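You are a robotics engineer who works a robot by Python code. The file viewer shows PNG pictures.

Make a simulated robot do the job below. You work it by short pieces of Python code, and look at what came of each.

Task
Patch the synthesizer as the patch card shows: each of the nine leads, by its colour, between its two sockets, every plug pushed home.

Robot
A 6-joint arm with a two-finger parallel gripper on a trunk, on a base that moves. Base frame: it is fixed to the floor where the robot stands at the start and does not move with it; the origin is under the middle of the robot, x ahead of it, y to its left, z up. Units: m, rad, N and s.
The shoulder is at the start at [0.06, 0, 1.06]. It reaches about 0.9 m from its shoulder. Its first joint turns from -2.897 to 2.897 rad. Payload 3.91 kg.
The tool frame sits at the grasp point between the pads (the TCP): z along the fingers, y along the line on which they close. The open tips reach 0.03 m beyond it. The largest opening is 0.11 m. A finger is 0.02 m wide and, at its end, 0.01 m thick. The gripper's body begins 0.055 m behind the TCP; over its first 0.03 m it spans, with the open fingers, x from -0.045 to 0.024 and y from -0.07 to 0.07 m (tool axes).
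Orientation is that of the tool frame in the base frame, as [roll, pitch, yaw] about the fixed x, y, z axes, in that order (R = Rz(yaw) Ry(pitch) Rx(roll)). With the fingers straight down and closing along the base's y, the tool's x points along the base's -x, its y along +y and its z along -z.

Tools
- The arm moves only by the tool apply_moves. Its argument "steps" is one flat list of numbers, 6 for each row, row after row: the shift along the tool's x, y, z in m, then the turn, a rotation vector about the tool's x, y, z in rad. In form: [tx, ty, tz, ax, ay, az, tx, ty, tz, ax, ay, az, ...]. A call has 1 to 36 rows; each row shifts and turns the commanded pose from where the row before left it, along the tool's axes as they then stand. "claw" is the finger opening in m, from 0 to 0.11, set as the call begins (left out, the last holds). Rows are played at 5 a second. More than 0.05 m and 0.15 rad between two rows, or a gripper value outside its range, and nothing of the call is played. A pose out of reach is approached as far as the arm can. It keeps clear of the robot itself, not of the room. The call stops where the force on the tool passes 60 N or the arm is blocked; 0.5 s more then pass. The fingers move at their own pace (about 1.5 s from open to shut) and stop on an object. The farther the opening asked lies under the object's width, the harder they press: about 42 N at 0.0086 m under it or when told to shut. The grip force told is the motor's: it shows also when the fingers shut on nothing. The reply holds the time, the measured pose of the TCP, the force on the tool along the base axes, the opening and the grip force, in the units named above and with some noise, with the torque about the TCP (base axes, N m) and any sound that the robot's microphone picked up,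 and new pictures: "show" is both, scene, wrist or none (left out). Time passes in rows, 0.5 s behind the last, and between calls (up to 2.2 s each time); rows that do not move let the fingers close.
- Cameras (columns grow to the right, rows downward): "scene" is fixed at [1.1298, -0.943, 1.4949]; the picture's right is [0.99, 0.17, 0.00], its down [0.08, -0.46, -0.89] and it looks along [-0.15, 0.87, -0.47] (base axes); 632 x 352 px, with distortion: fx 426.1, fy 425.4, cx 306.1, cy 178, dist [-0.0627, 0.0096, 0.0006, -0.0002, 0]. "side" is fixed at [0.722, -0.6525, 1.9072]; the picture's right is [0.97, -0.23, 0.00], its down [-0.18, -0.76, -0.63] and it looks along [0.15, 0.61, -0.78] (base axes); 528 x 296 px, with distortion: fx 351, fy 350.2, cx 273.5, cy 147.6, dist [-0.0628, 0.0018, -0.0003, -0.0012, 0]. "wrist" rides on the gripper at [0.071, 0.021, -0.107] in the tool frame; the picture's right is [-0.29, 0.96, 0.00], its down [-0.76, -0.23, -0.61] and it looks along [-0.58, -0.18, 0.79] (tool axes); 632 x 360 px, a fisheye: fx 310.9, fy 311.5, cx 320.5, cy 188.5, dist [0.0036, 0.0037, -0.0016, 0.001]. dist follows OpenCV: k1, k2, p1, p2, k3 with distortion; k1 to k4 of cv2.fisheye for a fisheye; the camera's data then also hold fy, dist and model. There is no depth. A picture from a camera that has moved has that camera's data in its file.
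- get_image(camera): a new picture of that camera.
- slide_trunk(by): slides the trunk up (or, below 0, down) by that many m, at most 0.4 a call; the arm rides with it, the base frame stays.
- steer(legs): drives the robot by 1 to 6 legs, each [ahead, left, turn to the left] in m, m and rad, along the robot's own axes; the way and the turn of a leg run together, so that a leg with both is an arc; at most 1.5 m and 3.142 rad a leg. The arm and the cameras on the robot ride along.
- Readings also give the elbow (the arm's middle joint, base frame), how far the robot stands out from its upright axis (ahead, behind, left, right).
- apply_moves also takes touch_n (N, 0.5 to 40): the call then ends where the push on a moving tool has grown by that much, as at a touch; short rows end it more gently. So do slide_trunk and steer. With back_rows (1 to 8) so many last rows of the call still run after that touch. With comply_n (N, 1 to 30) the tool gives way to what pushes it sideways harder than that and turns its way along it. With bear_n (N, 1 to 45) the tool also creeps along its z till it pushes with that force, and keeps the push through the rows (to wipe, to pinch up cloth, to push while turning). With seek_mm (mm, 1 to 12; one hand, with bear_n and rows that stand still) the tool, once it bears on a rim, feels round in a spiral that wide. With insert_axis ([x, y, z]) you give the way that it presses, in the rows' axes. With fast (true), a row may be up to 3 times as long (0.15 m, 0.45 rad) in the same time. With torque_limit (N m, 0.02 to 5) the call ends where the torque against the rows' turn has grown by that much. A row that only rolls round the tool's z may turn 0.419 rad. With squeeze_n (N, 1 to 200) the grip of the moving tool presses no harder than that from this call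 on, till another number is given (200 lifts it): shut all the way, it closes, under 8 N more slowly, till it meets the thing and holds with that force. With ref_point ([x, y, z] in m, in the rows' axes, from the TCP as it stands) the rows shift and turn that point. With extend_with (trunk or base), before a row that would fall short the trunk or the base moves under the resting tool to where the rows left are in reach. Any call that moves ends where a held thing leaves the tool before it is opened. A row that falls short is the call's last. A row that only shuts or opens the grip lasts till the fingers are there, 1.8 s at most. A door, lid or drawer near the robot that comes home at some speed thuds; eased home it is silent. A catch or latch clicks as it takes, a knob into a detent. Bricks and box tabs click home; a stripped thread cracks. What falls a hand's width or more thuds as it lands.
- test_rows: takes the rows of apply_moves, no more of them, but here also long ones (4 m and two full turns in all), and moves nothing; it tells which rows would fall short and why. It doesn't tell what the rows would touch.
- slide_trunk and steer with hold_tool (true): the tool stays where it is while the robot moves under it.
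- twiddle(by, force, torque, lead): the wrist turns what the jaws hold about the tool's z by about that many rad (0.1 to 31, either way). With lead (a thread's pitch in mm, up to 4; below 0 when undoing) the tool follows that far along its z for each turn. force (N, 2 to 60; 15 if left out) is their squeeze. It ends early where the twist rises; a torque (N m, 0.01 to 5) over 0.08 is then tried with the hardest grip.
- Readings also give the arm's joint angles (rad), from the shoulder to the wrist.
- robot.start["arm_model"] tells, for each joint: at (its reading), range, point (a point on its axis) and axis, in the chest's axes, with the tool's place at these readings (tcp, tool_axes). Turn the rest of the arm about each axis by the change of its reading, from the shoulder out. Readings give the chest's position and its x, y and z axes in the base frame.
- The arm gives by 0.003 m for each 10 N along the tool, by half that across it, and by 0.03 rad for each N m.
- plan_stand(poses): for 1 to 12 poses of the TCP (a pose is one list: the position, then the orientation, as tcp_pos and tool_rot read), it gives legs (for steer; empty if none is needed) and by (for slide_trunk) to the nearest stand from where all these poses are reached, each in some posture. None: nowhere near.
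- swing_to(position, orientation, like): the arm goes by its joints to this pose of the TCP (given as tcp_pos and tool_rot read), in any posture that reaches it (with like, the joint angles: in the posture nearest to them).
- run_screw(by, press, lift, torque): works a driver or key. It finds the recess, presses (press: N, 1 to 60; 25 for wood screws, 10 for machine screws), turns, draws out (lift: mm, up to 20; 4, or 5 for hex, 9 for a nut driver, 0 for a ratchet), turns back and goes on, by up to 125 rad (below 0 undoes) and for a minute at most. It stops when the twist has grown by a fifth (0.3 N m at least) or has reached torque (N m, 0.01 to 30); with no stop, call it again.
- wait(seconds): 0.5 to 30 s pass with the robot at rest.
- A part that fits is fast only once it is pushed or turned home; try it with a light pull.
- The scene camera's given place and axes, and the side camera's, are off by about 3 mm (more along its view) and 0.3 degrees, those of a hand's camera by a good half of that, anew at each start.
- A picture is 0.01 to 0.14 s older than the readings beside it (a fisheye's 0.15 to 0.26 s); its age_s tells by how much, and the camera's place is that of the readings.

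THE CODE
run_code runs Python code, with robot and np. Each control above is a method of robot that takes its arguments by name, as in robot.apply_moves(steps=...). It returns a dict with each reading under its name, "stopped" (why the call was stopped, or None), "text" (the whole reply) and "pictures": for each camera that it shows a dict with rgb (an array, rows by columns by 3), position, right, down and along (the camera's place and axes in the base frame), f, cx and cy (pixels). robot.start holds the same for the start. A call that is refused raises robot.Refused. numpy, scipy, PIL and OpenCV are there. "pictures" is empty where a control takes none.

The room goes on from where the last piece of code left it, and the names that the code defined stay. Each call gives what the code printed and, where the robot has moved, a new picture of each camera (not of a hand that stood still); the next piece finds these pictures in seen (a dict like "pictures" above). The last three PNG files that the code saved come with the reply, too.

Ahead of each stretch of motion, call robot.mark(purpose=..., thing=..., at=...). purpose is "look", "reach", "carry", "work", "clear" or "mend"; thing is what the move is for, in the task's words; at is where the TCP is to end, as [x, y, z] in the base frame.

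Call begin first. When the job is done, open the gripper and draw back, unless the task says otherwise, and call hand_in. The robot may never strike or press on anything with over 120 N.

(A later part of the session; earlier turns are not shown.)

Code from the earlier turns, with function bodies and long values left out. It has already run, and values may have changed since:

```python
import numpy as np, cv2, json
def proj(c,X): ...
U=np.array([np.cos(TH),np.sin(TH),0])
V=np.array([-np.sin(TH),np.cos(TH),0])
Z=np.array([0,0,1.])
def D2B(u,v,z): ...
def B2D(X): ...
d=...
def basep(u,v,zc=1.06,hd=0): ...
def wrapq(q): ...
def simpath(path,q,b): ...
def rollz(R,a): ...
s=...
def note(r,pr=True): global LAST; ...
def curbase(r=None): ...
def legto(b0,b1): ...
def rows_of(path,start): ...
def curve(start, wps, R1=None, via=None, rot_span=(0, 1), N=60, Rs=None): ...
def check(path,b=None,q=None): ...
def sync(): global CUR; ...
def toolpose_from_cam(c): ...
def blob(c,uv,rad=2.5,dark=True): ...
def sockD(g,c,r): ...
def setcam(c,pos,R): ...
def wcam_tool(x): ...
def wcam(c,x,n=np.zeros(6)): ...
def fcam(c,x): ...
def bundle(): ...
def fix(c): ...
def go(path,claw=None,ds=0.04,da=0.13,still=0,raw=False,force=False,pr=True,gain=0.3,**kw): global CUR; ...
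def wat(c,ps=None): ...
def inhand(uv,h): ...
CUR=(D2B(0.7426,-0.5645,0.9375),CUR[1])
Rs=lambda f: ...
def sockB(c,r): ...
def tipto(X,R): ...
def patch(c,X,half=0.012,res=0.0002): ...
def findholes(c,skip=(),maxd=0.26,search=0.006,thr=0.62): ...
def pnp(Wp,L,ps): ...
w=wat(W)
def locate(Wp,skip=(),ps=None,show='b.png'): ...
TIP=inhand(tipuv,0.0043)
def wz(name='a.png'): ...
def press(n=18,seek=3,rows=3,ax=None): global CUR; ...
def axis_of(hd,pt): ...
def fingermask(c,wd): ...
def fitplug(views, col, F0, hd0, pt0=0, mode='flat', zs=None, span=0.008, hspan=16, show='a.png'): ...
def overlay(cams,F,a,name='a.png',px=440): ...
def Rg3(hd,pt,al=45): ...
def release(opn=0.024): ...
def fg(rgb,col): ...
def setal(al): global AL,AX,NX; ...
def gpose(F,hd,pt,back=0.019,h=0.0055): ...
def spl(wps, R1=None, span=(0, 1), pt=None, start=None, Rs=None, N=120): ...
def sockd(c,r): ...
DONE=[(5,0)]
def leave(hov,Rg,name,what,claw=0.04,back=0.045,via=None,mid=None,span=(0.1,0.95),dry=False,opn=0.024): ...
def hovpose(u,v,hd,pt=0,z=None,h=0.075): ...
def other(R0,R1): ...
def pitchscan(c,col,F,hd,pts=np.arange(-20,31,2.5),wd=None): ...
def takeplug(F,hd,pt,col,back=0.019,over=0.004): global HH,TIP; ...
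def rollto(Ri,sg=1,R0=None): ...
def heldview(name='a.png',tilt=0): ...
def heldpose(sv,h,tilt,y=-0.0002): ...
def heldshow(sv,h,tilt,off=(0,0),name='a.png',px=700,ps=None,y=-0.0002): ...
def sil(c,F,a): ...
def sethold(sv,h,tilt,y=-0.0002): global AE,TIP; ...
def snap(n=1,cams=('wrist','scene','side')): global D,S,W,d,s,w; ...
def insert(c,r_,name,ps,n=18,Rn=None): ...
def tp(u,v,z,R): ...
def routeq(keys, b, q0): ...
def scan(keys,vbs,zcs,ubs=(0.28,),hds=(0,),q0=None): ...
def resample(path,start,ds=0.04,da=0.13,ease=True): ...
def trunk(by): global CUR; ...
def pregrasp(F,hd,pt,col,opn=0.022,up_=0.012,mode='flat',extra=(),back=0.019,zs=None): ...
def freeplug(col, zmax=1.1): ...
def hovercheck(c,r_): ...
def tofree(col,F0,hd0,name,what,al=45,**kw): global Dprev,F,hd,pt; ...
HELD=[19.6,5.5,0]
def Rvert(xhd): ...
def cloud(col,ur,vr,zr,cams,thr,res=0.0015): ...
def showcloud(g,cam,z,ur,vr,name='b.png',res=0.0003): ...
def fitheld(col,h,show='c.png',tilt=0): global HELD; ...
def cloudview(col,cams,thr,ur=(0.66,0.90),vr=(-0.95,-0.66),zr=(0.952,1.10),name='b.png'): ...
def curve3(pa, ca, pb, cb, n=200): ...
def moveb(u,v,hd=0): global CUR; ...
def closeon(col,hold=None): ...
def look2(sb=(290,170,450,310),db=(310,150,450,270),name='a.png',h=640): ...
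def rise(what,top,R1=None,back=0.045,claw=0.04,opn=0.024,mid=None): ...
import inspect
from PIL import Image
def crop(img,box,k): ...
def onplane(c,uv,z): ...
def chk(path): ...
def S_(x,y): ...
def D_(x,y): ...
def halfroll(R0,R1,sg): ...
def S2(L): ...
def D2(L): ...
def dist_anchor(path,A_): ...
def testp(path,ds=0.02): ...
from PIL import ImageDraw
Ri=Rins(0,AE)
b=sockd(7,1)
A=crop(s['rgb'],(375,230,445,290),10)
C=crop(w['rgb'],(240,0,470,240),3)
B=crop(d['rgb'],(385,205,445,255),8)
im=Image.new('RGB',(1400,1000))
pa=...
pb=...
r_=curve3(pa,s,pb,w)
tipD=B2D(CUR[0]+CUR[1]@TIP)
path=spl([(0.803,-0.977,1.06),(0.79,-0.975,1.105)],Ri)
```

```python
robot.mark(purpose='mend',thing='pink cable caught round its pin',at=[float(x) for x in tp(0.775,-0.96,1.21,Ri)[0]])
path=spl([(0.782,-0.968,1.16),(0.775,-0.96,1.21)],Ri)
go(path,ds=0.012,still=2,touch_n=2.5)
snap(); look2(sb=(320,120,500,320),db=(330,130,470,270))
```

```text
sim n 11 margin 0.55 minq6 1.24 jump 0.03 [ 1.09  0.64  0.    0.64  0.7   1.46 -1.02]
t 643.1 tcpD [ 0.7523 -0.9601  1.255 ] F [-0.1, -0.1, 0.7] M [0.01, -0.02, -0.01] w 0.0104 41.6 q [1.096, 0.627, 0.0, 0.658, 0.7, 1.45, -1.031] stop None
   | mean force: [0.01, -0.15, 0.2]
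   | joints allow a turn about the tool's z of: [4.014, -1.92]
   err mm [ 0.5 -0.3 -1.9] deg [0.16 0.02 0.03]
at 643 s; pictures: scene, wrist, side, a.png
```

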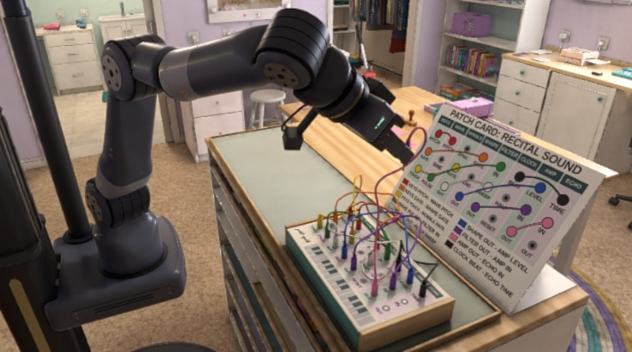

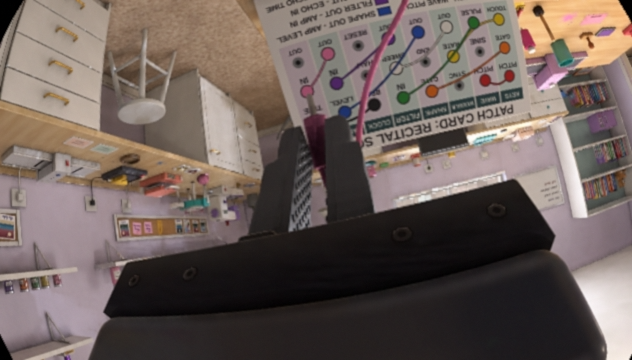

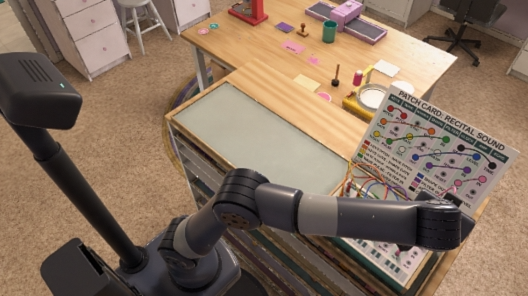

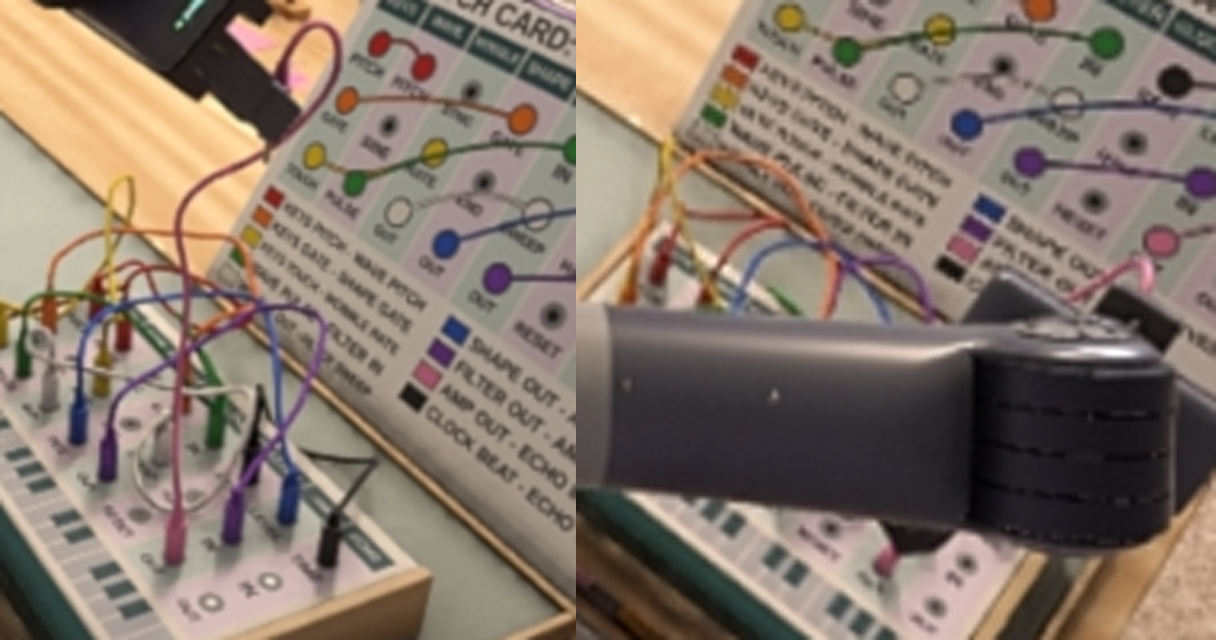

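```python
robot.mark(purpose='carry',thing='pink lead, second plug to ECHO IN',at=[float(x) for x in tp(b[0],b[1],b[2]+0.007,Ri)[0]])
path=spl([(0.83,-0.985,1.18),(0.90,-0.995,1.12),(0.925,-1.0,1.06),(0.88,-0.998,1.035),(0.815,-0.988,1.02)],Ri)
chk(path)
if testp(path,0.022):
    go(path,ds=0.022,still=2)
    snap(); look2(sb=(320,170,500,320),db=(330,150,470,270))
```

```text
sim n 41 margin 0.27 minq6 1.08 jump 0.06 [ 1.05  0.8   0.    0.94  0.78  1.08 -1.32]
margin 0.27 minq5 1.08 jump 0.06 qend [ 1.05  0.8   0.    0.94  0.78  1.08 -1.32]
18 every row is in reach
sim n 18 margin 0.27 minq6 1.08 jump 0.12 [ 1.05  0.8   0.    0.94  0.78  1.08 -1.32]
t 647.3 tcpD [ 0.7897 -0.9889  1.0649] F [-0.9, 0.4, 0.1] M [0.0, 0.01, 0.0] w 0.0104 41.9 q [1.059, 0.791, 0.0, 0.958, 0.791, 1.082, -1.332] stop None
   | mean force: [0.02, -0.28, 0.24]
   | joints allow a turn about the tool's z of: [4.189, -1.571]
   err mm [-2.2 -1.1 -2. ] deg [0.16 0.02 0.03]
at 647 s; pictures: scene, wrist, side, a.png
```

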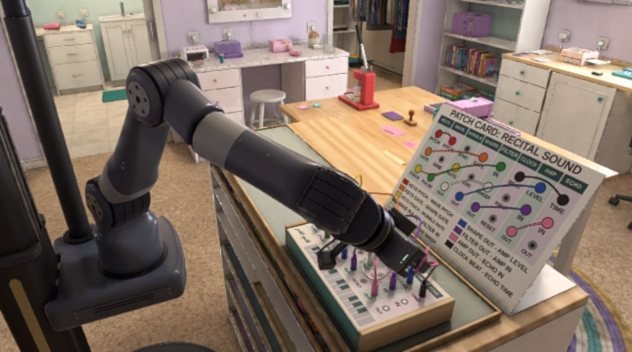

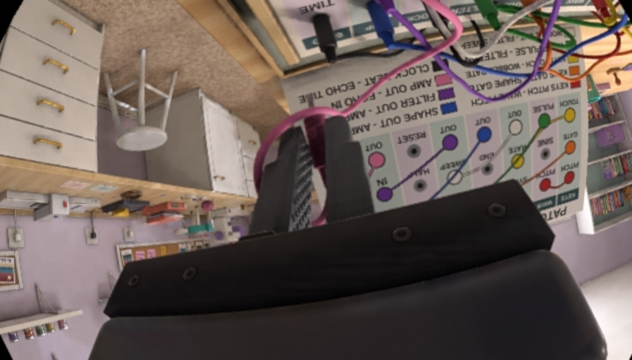

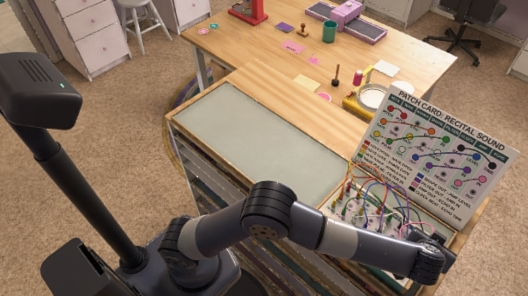

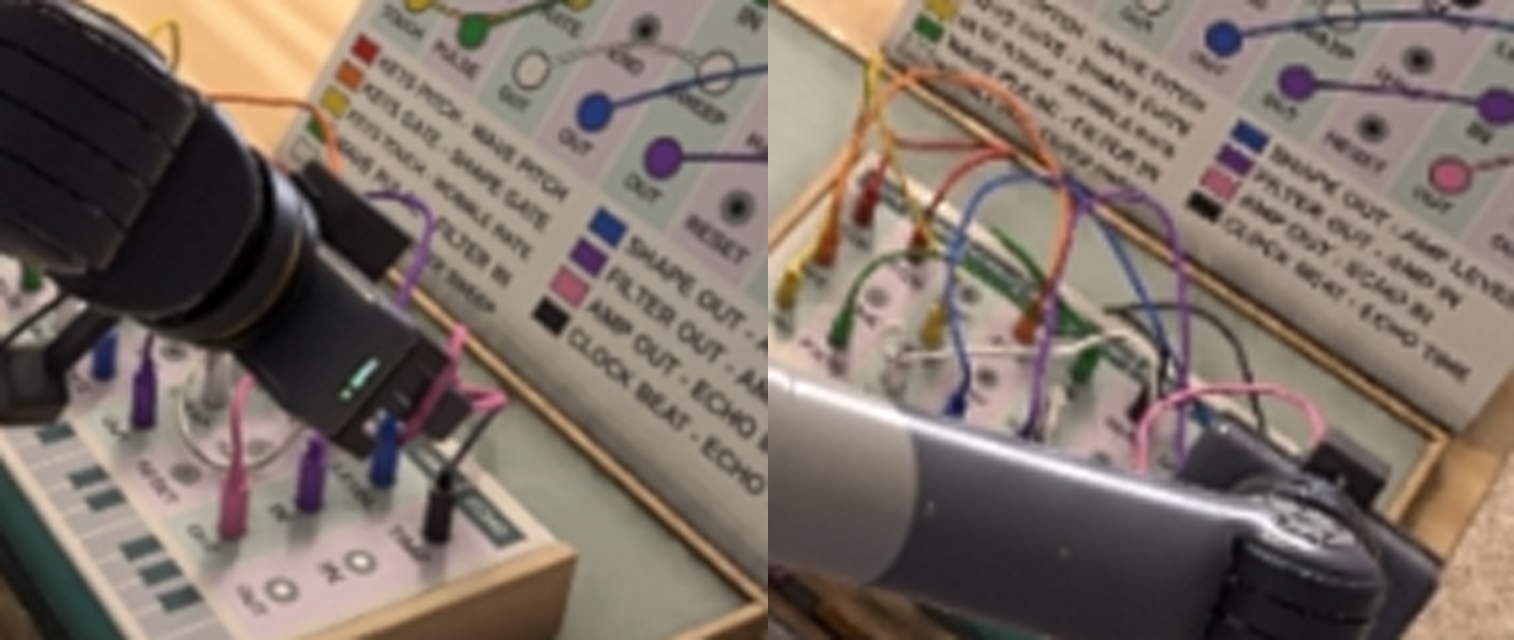

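```python
heldshow(*HELD,name='b.png')
```

```text
at 647 s; pictures: b.png
```

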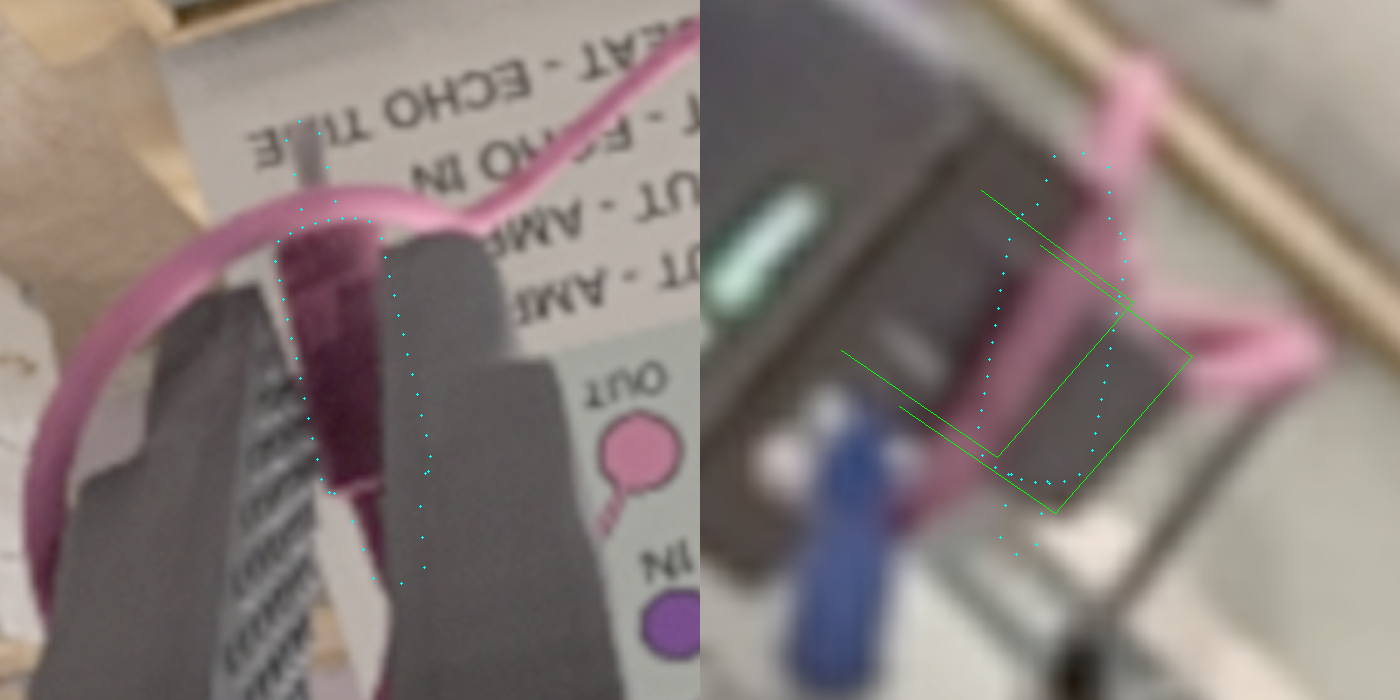

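```python
robot.mark(purpose='mend',thing='pink cable caught round its pin',at=[float(x) for x in tp(0.765,-0.962,1.21,Ri)[0]])
path=spl([(0.80,-0.98,1.08),(0.775,-0.967,1.16),(0.765,-0.962,1.21)],Ri)
go(path,ds=0.02,still=2)
snap(); look2(sb=(320,120,500,320),db=(330,130,470,270))
```

```text
sim n 12 margin 0.54 minq6 1.1 jump 0.05 [ 1.11  0.63  0.    0.65  0.7   1.46 -1.04]
t 650.2 tcpD [ 0.7411 -0.9614  1.2573] F [-0.5, 0.3, -0.9] M [-0.04, 0.0, 0.01] w 0.0104 42.4 q [1.117, 0.611, 0.0, 0.679, 0.709, 1.459, -1.051] stop None
   | mean force: [0.39, 0.13, -0.36]
   | joints allow a turn about the tool's z of: [4.014, -1.92]
   err mm [-0.8  0.4  0.4] deg [0.19 0.12 0.23]
at 651 s; pictures: scene, wrist, side, a.png
```

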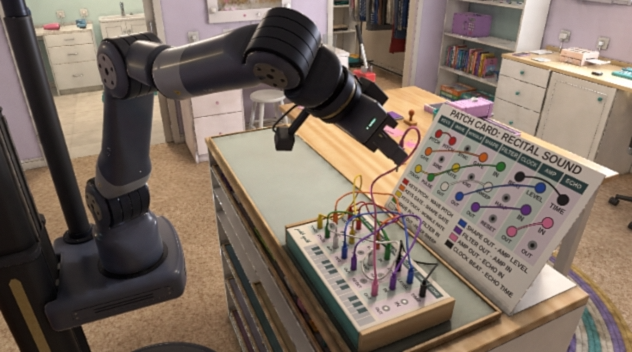

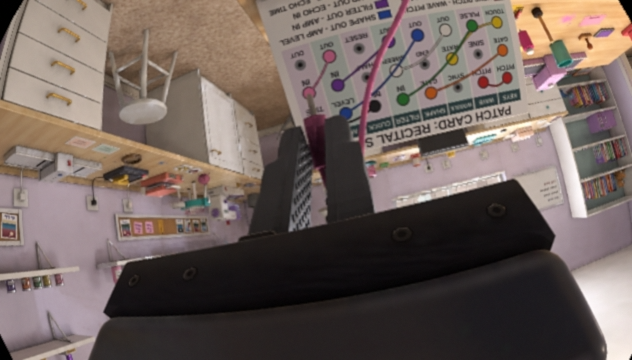

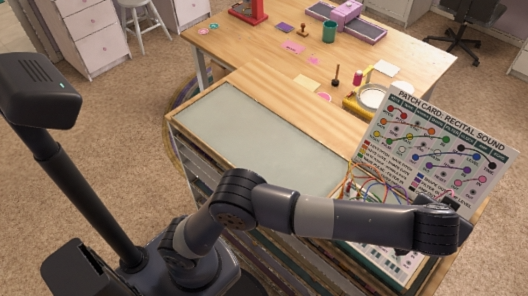

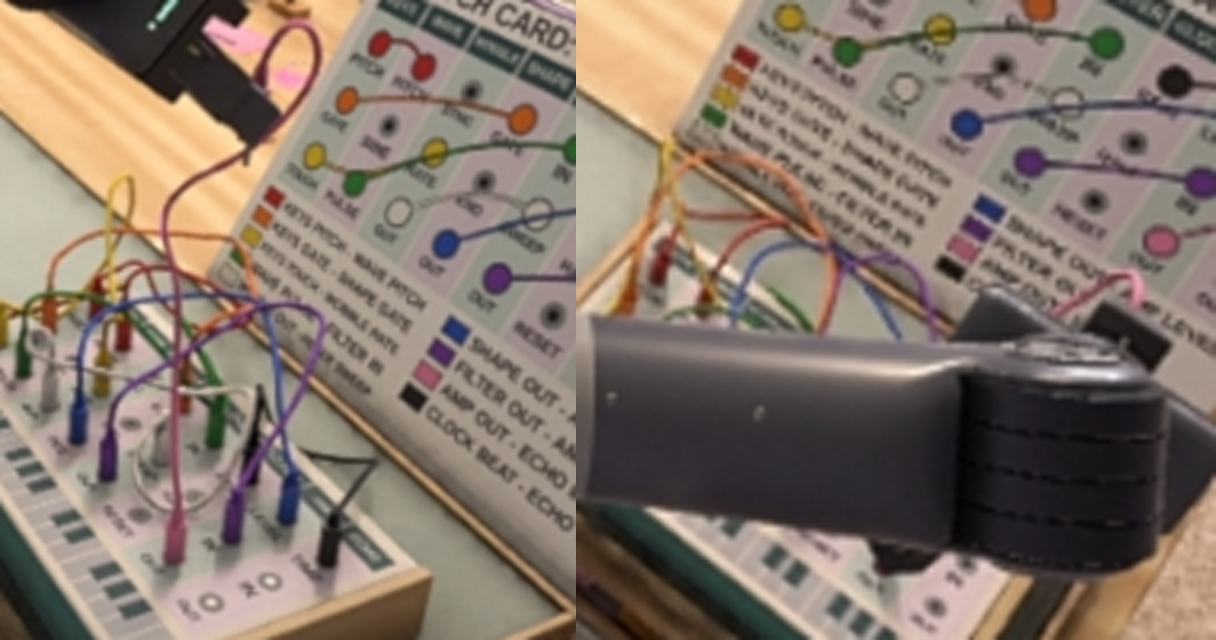

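```python
robot.mark(purpose='carry',thing='pink lead, second plug to ECHO IN',at=[float(x) for x in tp(b[0],b[1],b[2]+0.007,Ri)[0]])
path=spl([(0.757,-0.972,1.15),(0.755,-0.978,1.075)],Ri)
go(path,ds=0.02,still=2)
snap(); look2(sb=(320,170,500,320),db=(330,150,470,270))
```

```text
sim n 9 margin 0.56 minq6 1.2 jump 0.06 [ 1.14  0.66  0.    1.01  0.78  1.2  -1.33]
t 652.8 tcpD [ 0.7322 -0.9776  1.1231] F [0.4, -1.0, 0.0] M [0.02, 0.0, -0.02] w 0.0104 42.4 q [1.143, 0.648, 0.0, 1.023, 0.78, 1.196, -1.337] stop None
   | mean force: [0.36, -0.14, 0.01]
   | joints allow a turn about the tool's z of: [4.363, -1.571]
   err mm [0.3 0.2 1.2] deg [ 0.06  0.03 -0.11]
at 653 s; pictures: scene, wrist, side, a.png
```

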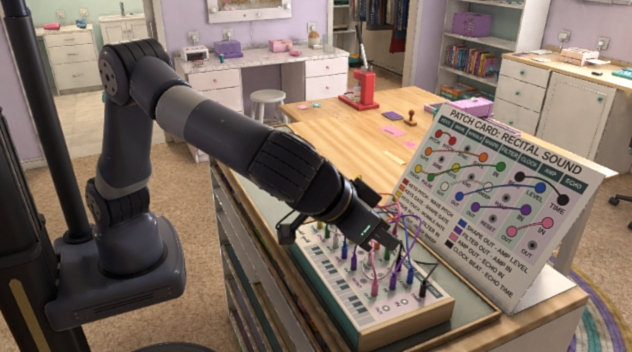

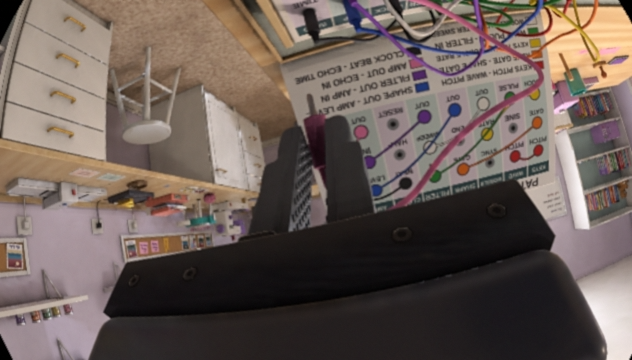

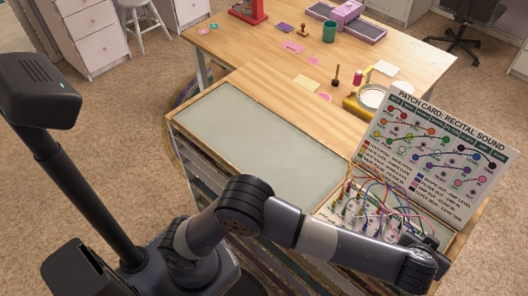

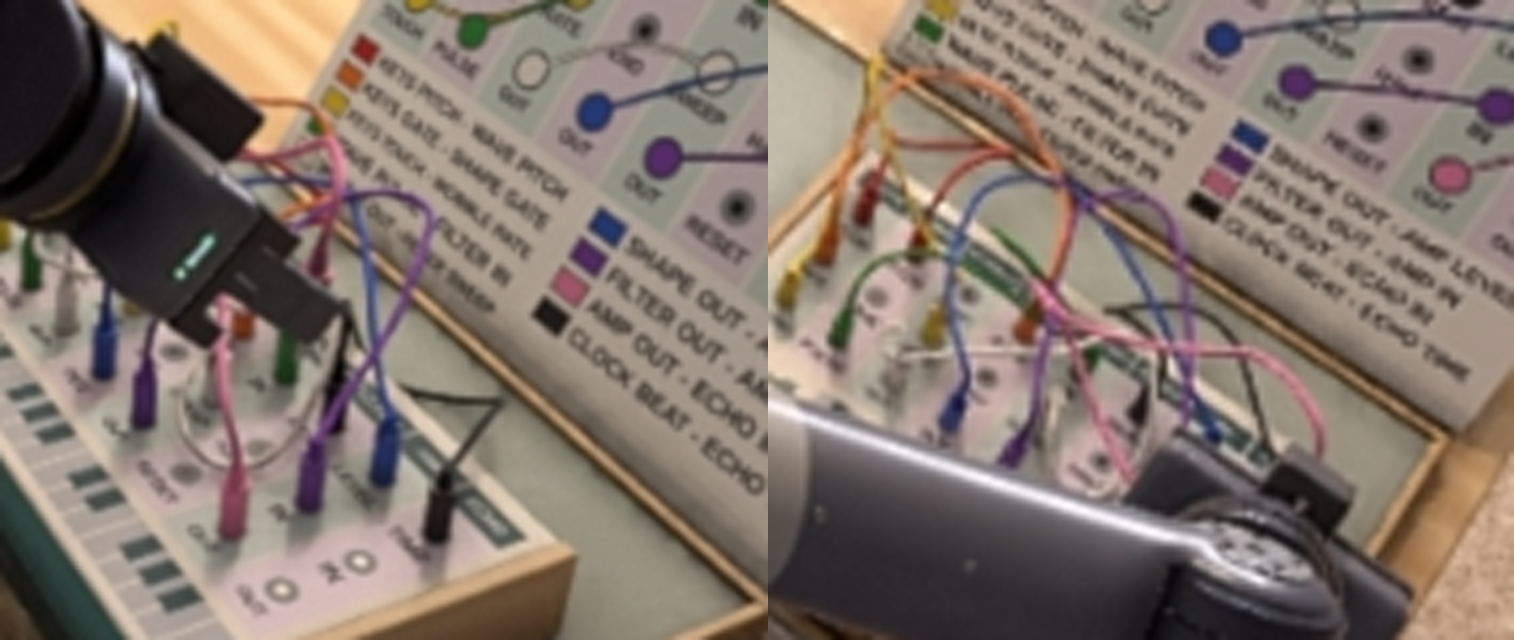

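```python
path=spl([(0.766,-0.977,1.02),(0.788,-0.975,0.98),(b[0],b[1],b[2]+0.007)],Ri)
go(path,ds=0.016,still=2)
ps=hovercheck(7,1)
look2(sb=(320,170,500,320),db=(330,150,470,270),name='c.png')
```

```text
sim n 10 margin 0.82 minq6 0.97 jump 0.03 [ 1.06  0.81  0.    1.12  0.87  0.97 -1.48]
t 655.3 tcpD [ 0.7785 -0.9739  1.0078] F [0.5, -0.6, 0.6] M [-0.02, -0.04, -0.01] w 0.0104 41.4 q [1.065, 0.799, 0.0, 1.133, 0.874, 0.962, -1.494] stop None
   | mean force: [-0.49, -0.16, -0.16]
   | joints allow a turn about the tool's z of: [4.363, -1.396]
   err mm [ 0.7 -0.3  0.4] deg [0.13 0.14 0.13]
pnp n 3 shift mm [-0.15 -0.04 -1.26] rot deg [ 0.07 -0.08 -0.02] res [0.1 0.1 0.1]
pnp n 3 shift mm [-0.08 -0.08 -1.27] rot deg [ 0.1  -0.05 -0.06] res [0.1 0.  0.1]
tip-socket mm [ 0.1659 -0.0607  5.8501]
at 655 s; pictures: scene, wrist, side, b.png, a.png, c.png
```

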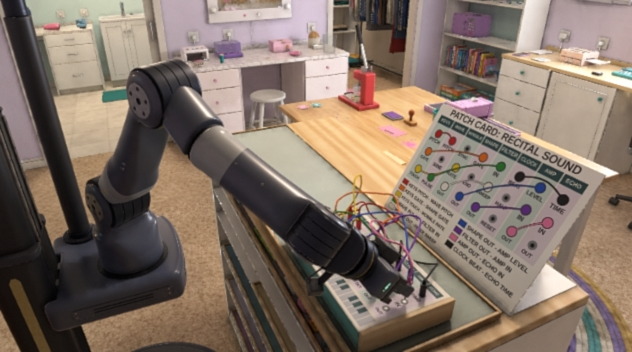

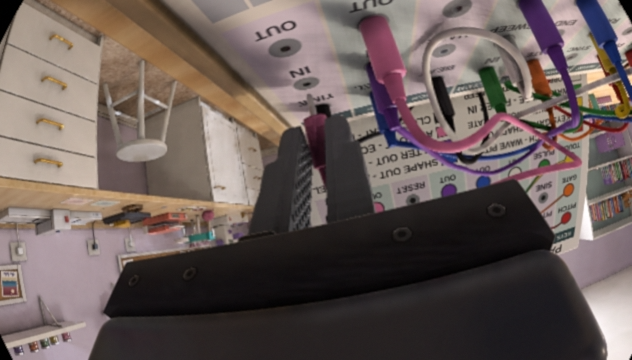

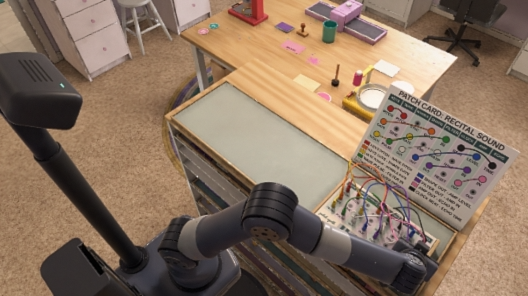

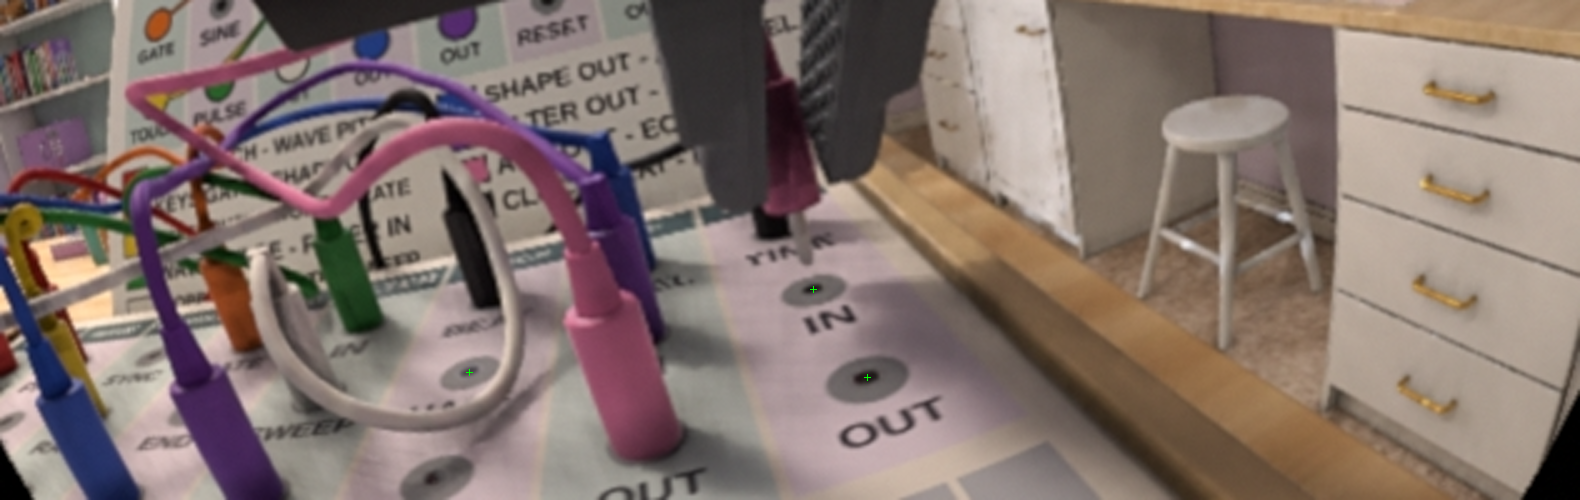

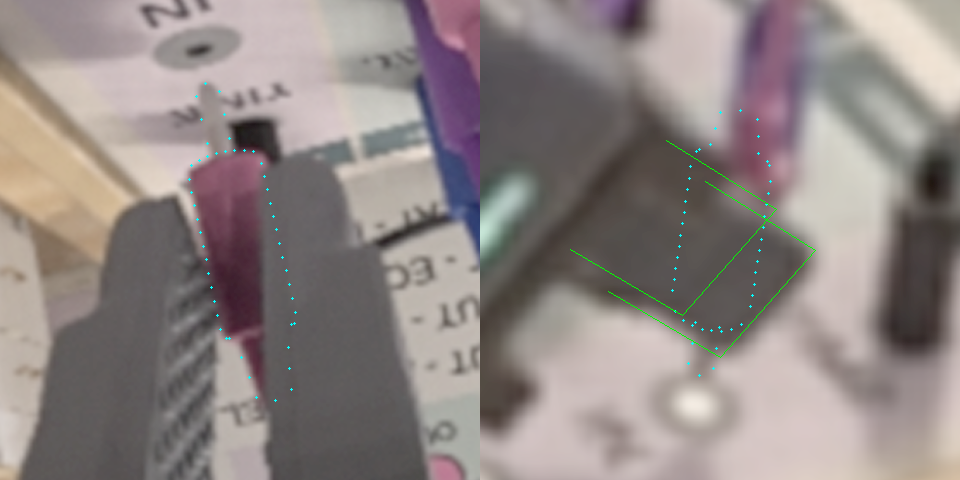

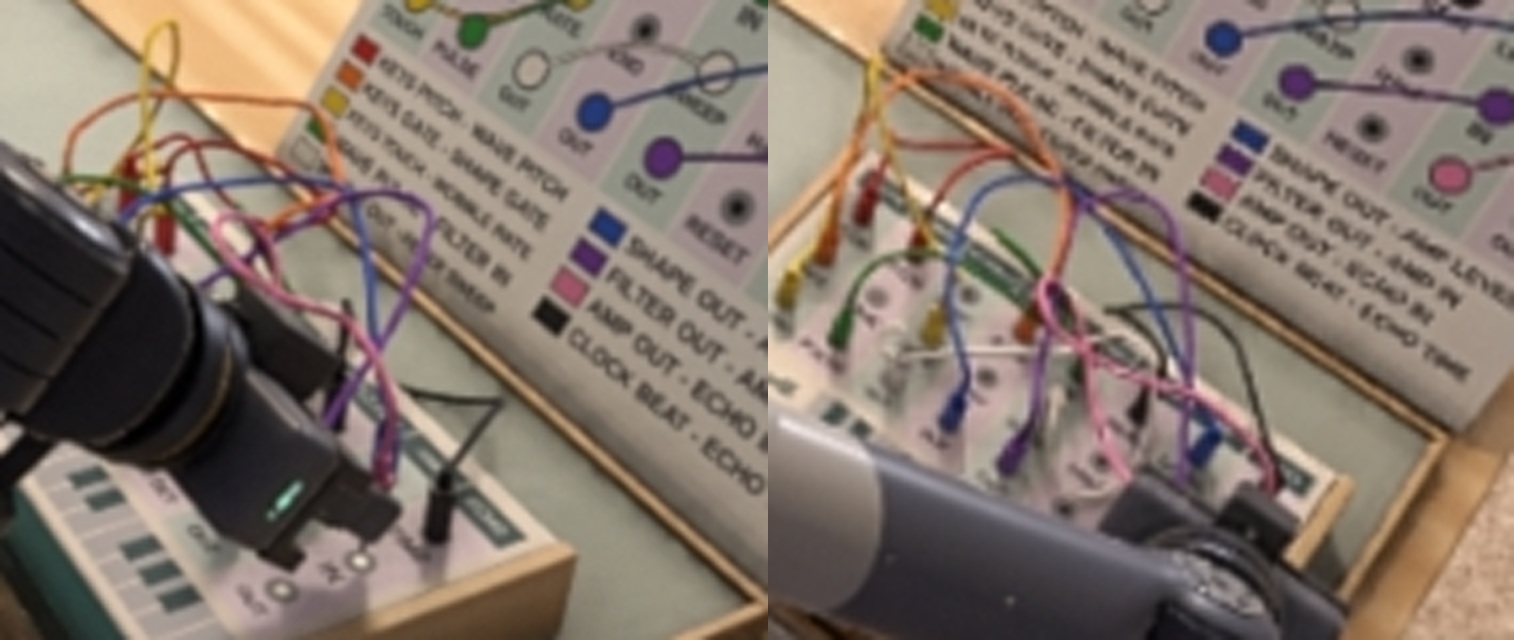

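```python
insert(7,1,'pink plug into ECHO IN',ps)
Image.fromarray(w['rgb'][::-1,::-1][160:360]).resize((1580,500),Image.BICUBIC).save('b.png')
print(len(DONE),DONE)
```

```text
sim n 2 margin 1.04 minq6 0.96 jump 0.02 [ 1.06  0.81  0.    1.12  0.87  0.96 -1.49]
   err mm [ 0.4  0.7 -0.8] deg [0.09 0.1  0.09]
t 663.0 tcpD [ 0.7758 -0.9752  0.9853] F [-3.3, 0.3, 2.2] M [0.11, 0.06, 0.07] w 0.0104 42.2 q [1.089, 0.843, 0.0, 1.157, 0.993, 0.969, -1.648] stop stopped in row 3: it sank and bears again, or is held from two sides; the commanded pose is now the measured one
   | mean force: [-1.62, 0.74, 7.47]
   | joints allow a turn about the tool's z of: [4.538, -1.222]
   | the tool went since the first touch: [-0.0014, -0.0021, -0.0084]
   | heard: snap
   | stopped in row 3: it sank and bears again, or is held from two sides; the commanded pose is now the measured one
moved mm [ -2.4051  -2.3655 -16.1   ]
pnp n 1 shift mm [-0.67  0.52 -1.  ] rot deg [-0.  0.  0.] res [0.]
pnp n 1 shift mm [-0.73  0.6  -1.05] rot deg [-0.  0.  0.] res [0.]
tip-socket mm [  0.3242   0.179  -14.5622]
18 [(5, 0), (7, 0), (1, 0), (0, 0), (0, 1), (3, 0), (2, 1), (0, 2), (1, 2), (4, 0), (2, 2), (4, 1), (3, 2), (6, 0), (4, 2), (6, 1), (6, 2), (7, 1)]
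at 663 s; pictures: scene, wrist, side, b.png
```

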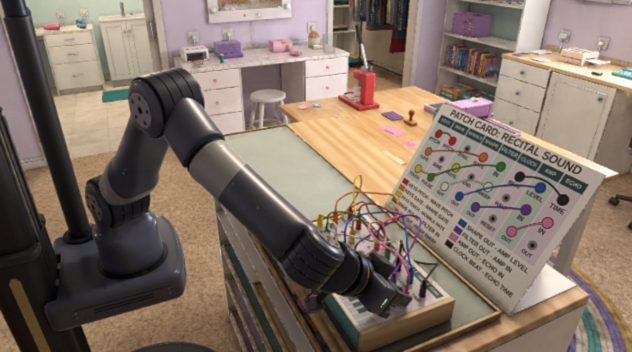

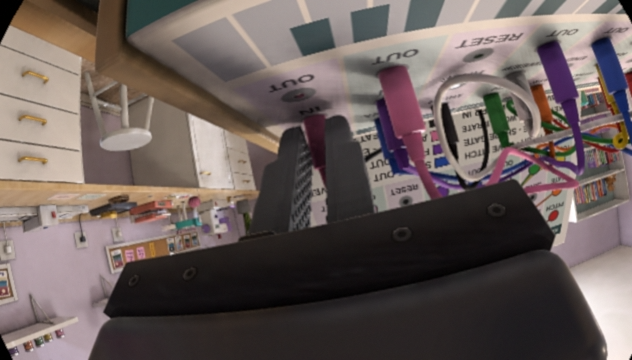

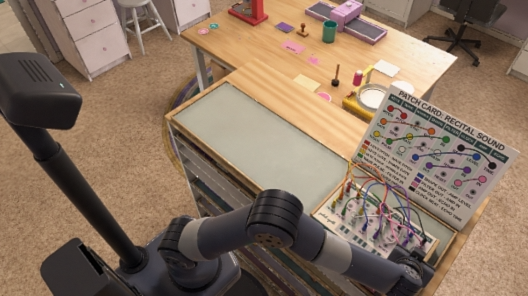

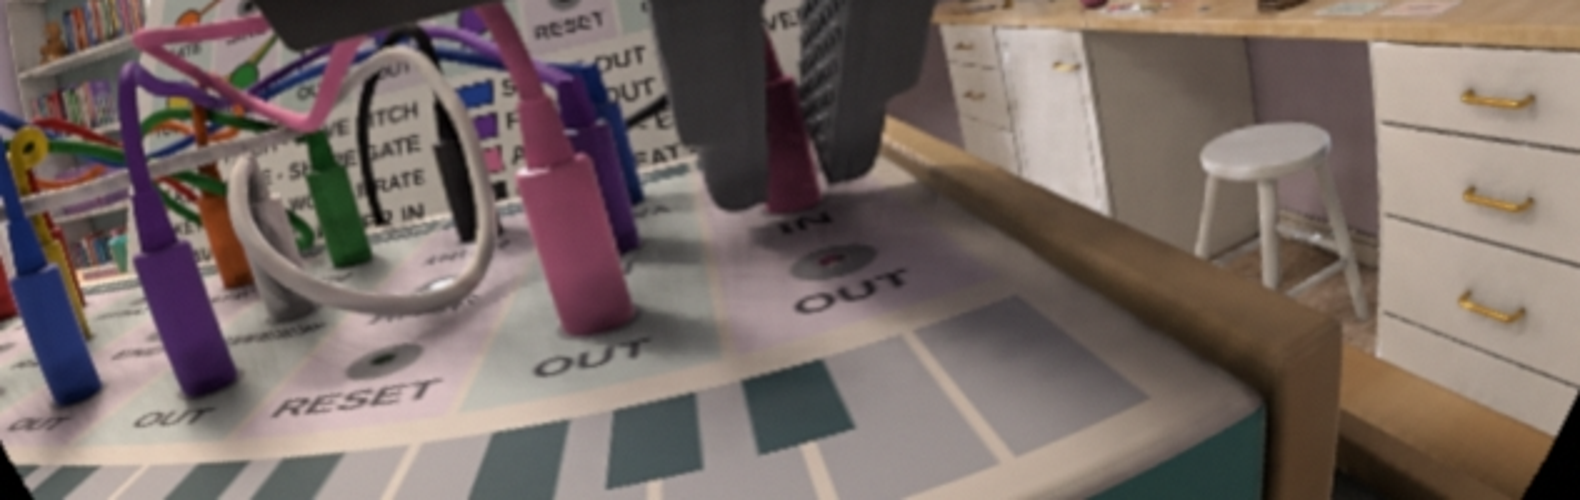

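```python
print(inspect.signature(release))
R0=CUR[1]
end=D2B(0.74,-0.56,1.13)
robot.mark(purpose='clear',thing='pink plug in ECHO IN',at=[float(x) for x in end])
release(0.022)
p0=CUR[0]; zt=CUR[1][:,2]
pa_=[(p0-zt*t,CUR[1]) for t in np.linspace(0.005,0.06,8)]
pb_=curve(pa_[-1],[p0-zt*0.10,D2B(0.69,-0.93,1.05),D2B(0.69,-0.85,1.045)],Ri)
go(pa_+list(pb_),ds=0.025,still=2)
snap()
Wk=w
Image.fromarray(w['rgb'][::-1,::-1][150:360]).resize((1580,525),Image.BICUBIC).save('b.png')
```

```text
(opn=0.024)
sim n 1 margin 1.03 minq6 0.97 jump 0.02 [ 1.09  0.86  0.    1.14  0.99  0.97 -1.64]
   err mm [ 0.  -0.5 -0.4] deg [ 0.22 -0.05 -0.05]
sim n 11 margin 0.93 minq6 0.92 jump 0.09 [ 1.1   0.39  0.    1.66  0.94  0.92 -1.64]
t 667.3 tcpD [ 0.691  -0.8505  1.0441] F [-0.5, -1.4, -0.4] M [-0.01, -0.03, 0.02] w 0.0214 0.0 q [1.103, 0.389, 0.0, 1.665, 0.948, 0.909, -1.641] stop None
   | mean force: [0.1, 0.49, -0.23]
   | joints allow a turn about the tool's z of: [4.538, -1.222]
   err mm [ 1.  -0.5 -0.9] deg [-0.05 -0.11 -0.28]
at 667 s; pictures: scene, wrist, side, b.png
```

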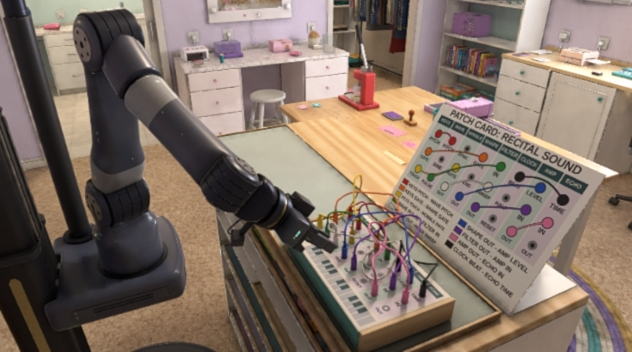

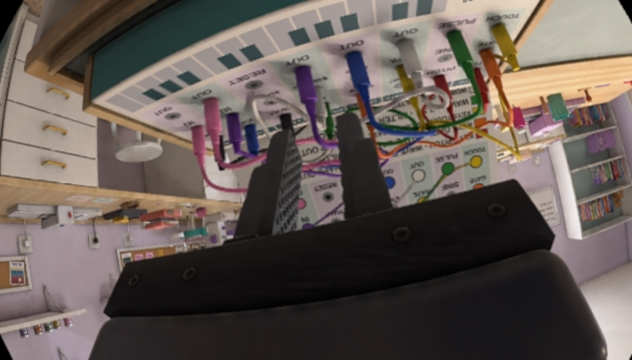

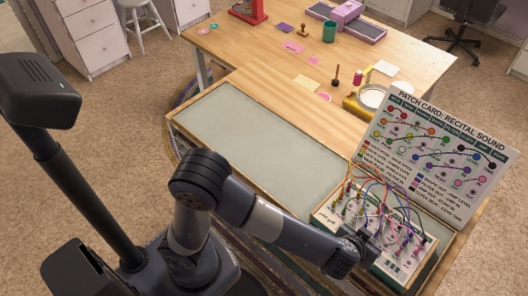

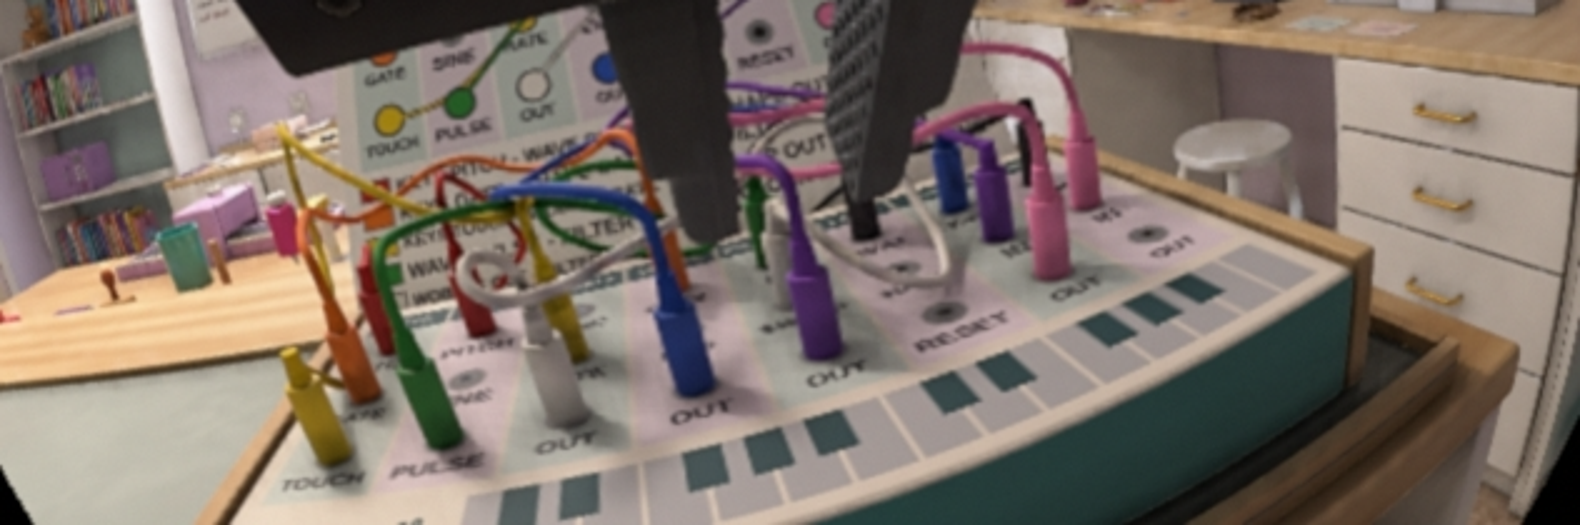

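```python
def seatview(cam,plugs,k,half,name,flip=False,cols=6):
    tiles=[]
    for (c,r_) in plugs:
        X=sockB(c,r_)
        uv=np.array(proj(cam,X+Z*0.014)).reshape(-1)
        x0,y0=int(round(uv[0]))-half,int(round(uv[1]))-int(half*1.3)
        w_,h_=2*half,2*int(half*1.3)
        t=Image.fromarray(cam['rgb']).crop((x0,y0,x0+w_,y0+h_)).resize((w_*k,h_*k),Image.BICUBIC)
        dr=ImageDraw.Draw(t)
        for z in (0,0.025):
            for an in np.linspace(0,2*np.pi,16,endpoint=False):
                q=np.array(proj(cam,X+Z*z+0.0055*(np.cos(an)*U+np.sin(an)*V))).reshape(-1)
                x,y=(q-[x0,y0]+.5)*k; dr.point([(x,y),(x+1,y),(x,y+1),(x+1,y+1)],fill=(0,255,255))
        if flip: t=t.rotate(180)
        ImageDraw.Draw(t).text((2,2),'c%dr%d'%(c,r_),fill=(255,255,0)); tiles.append(t)
    W_,H_=tiles[0].size; n=len(tiles); im=Image.new('RGB',(W_*cols,H_*((n+cols-1)//cols)))
    for i,t in enumerate(tiles): im.paste(t,((i%cols)*W_,(i//cols)*H_))
    im.save(name)
seatview(Wk,sorted(DONE),6,21,'a.png',flip=True)
```

```text
at 667 s; pictures: a.png
```

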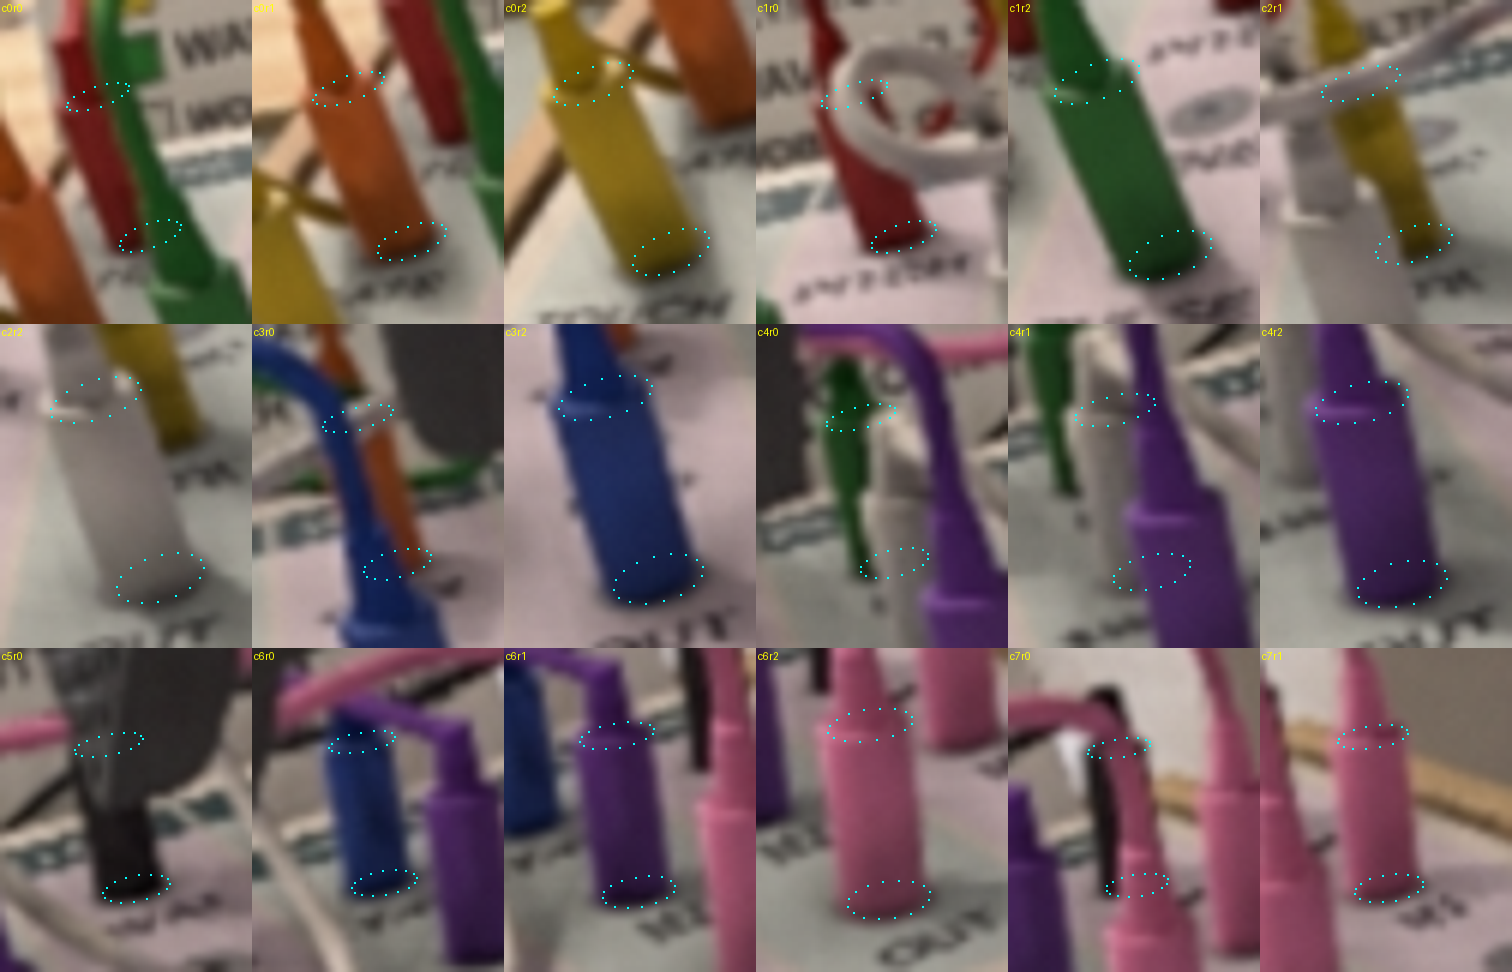

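```python
path=curve(CUR,[D2B(0.69,-0.76,1.06),D2B(0.72,-0.63,1.11),end],Ri)
if testp(path,0.035):
    go(path,claw=0.08,ds=0.035,still=2)
snap()
A=crop(s['rgb'],(280,95,610,345),4); A.save('a.png')
B=crop(d['rgb'],(305,80,525,290),5); B.save('b.png')
seatview(s,sorted(DONE),11,11,'c.png')
```

```text
11 every row is in reach
sim n 11 margin 0.69 minq6 0.59 jump 0.22 [ 0.27 -0.15  0.    1.94  0.35  0.59 -0.49]
t 670.6 tcpD [ 0.7399 -0.5581  1.1266] F [0.0, -0.3, 0.5] M [0.02, 0.01, 0.0] w 0.0802 0.0 q [0.26, -0.15, 0.0, 1.951, 0.339, 0.579, -0.468] stop None
   | mean force: [-0.01, 0.05, -0.13]
   | joints allow a turn about the tool's z of: [3.491, -2.443]
   err mm [-0.1  1.9 -3.4] deg [-0.05 -0.11  0.12]
at 671 s; pictures: scene, wrist, side, a.png, b.png, c.png
```

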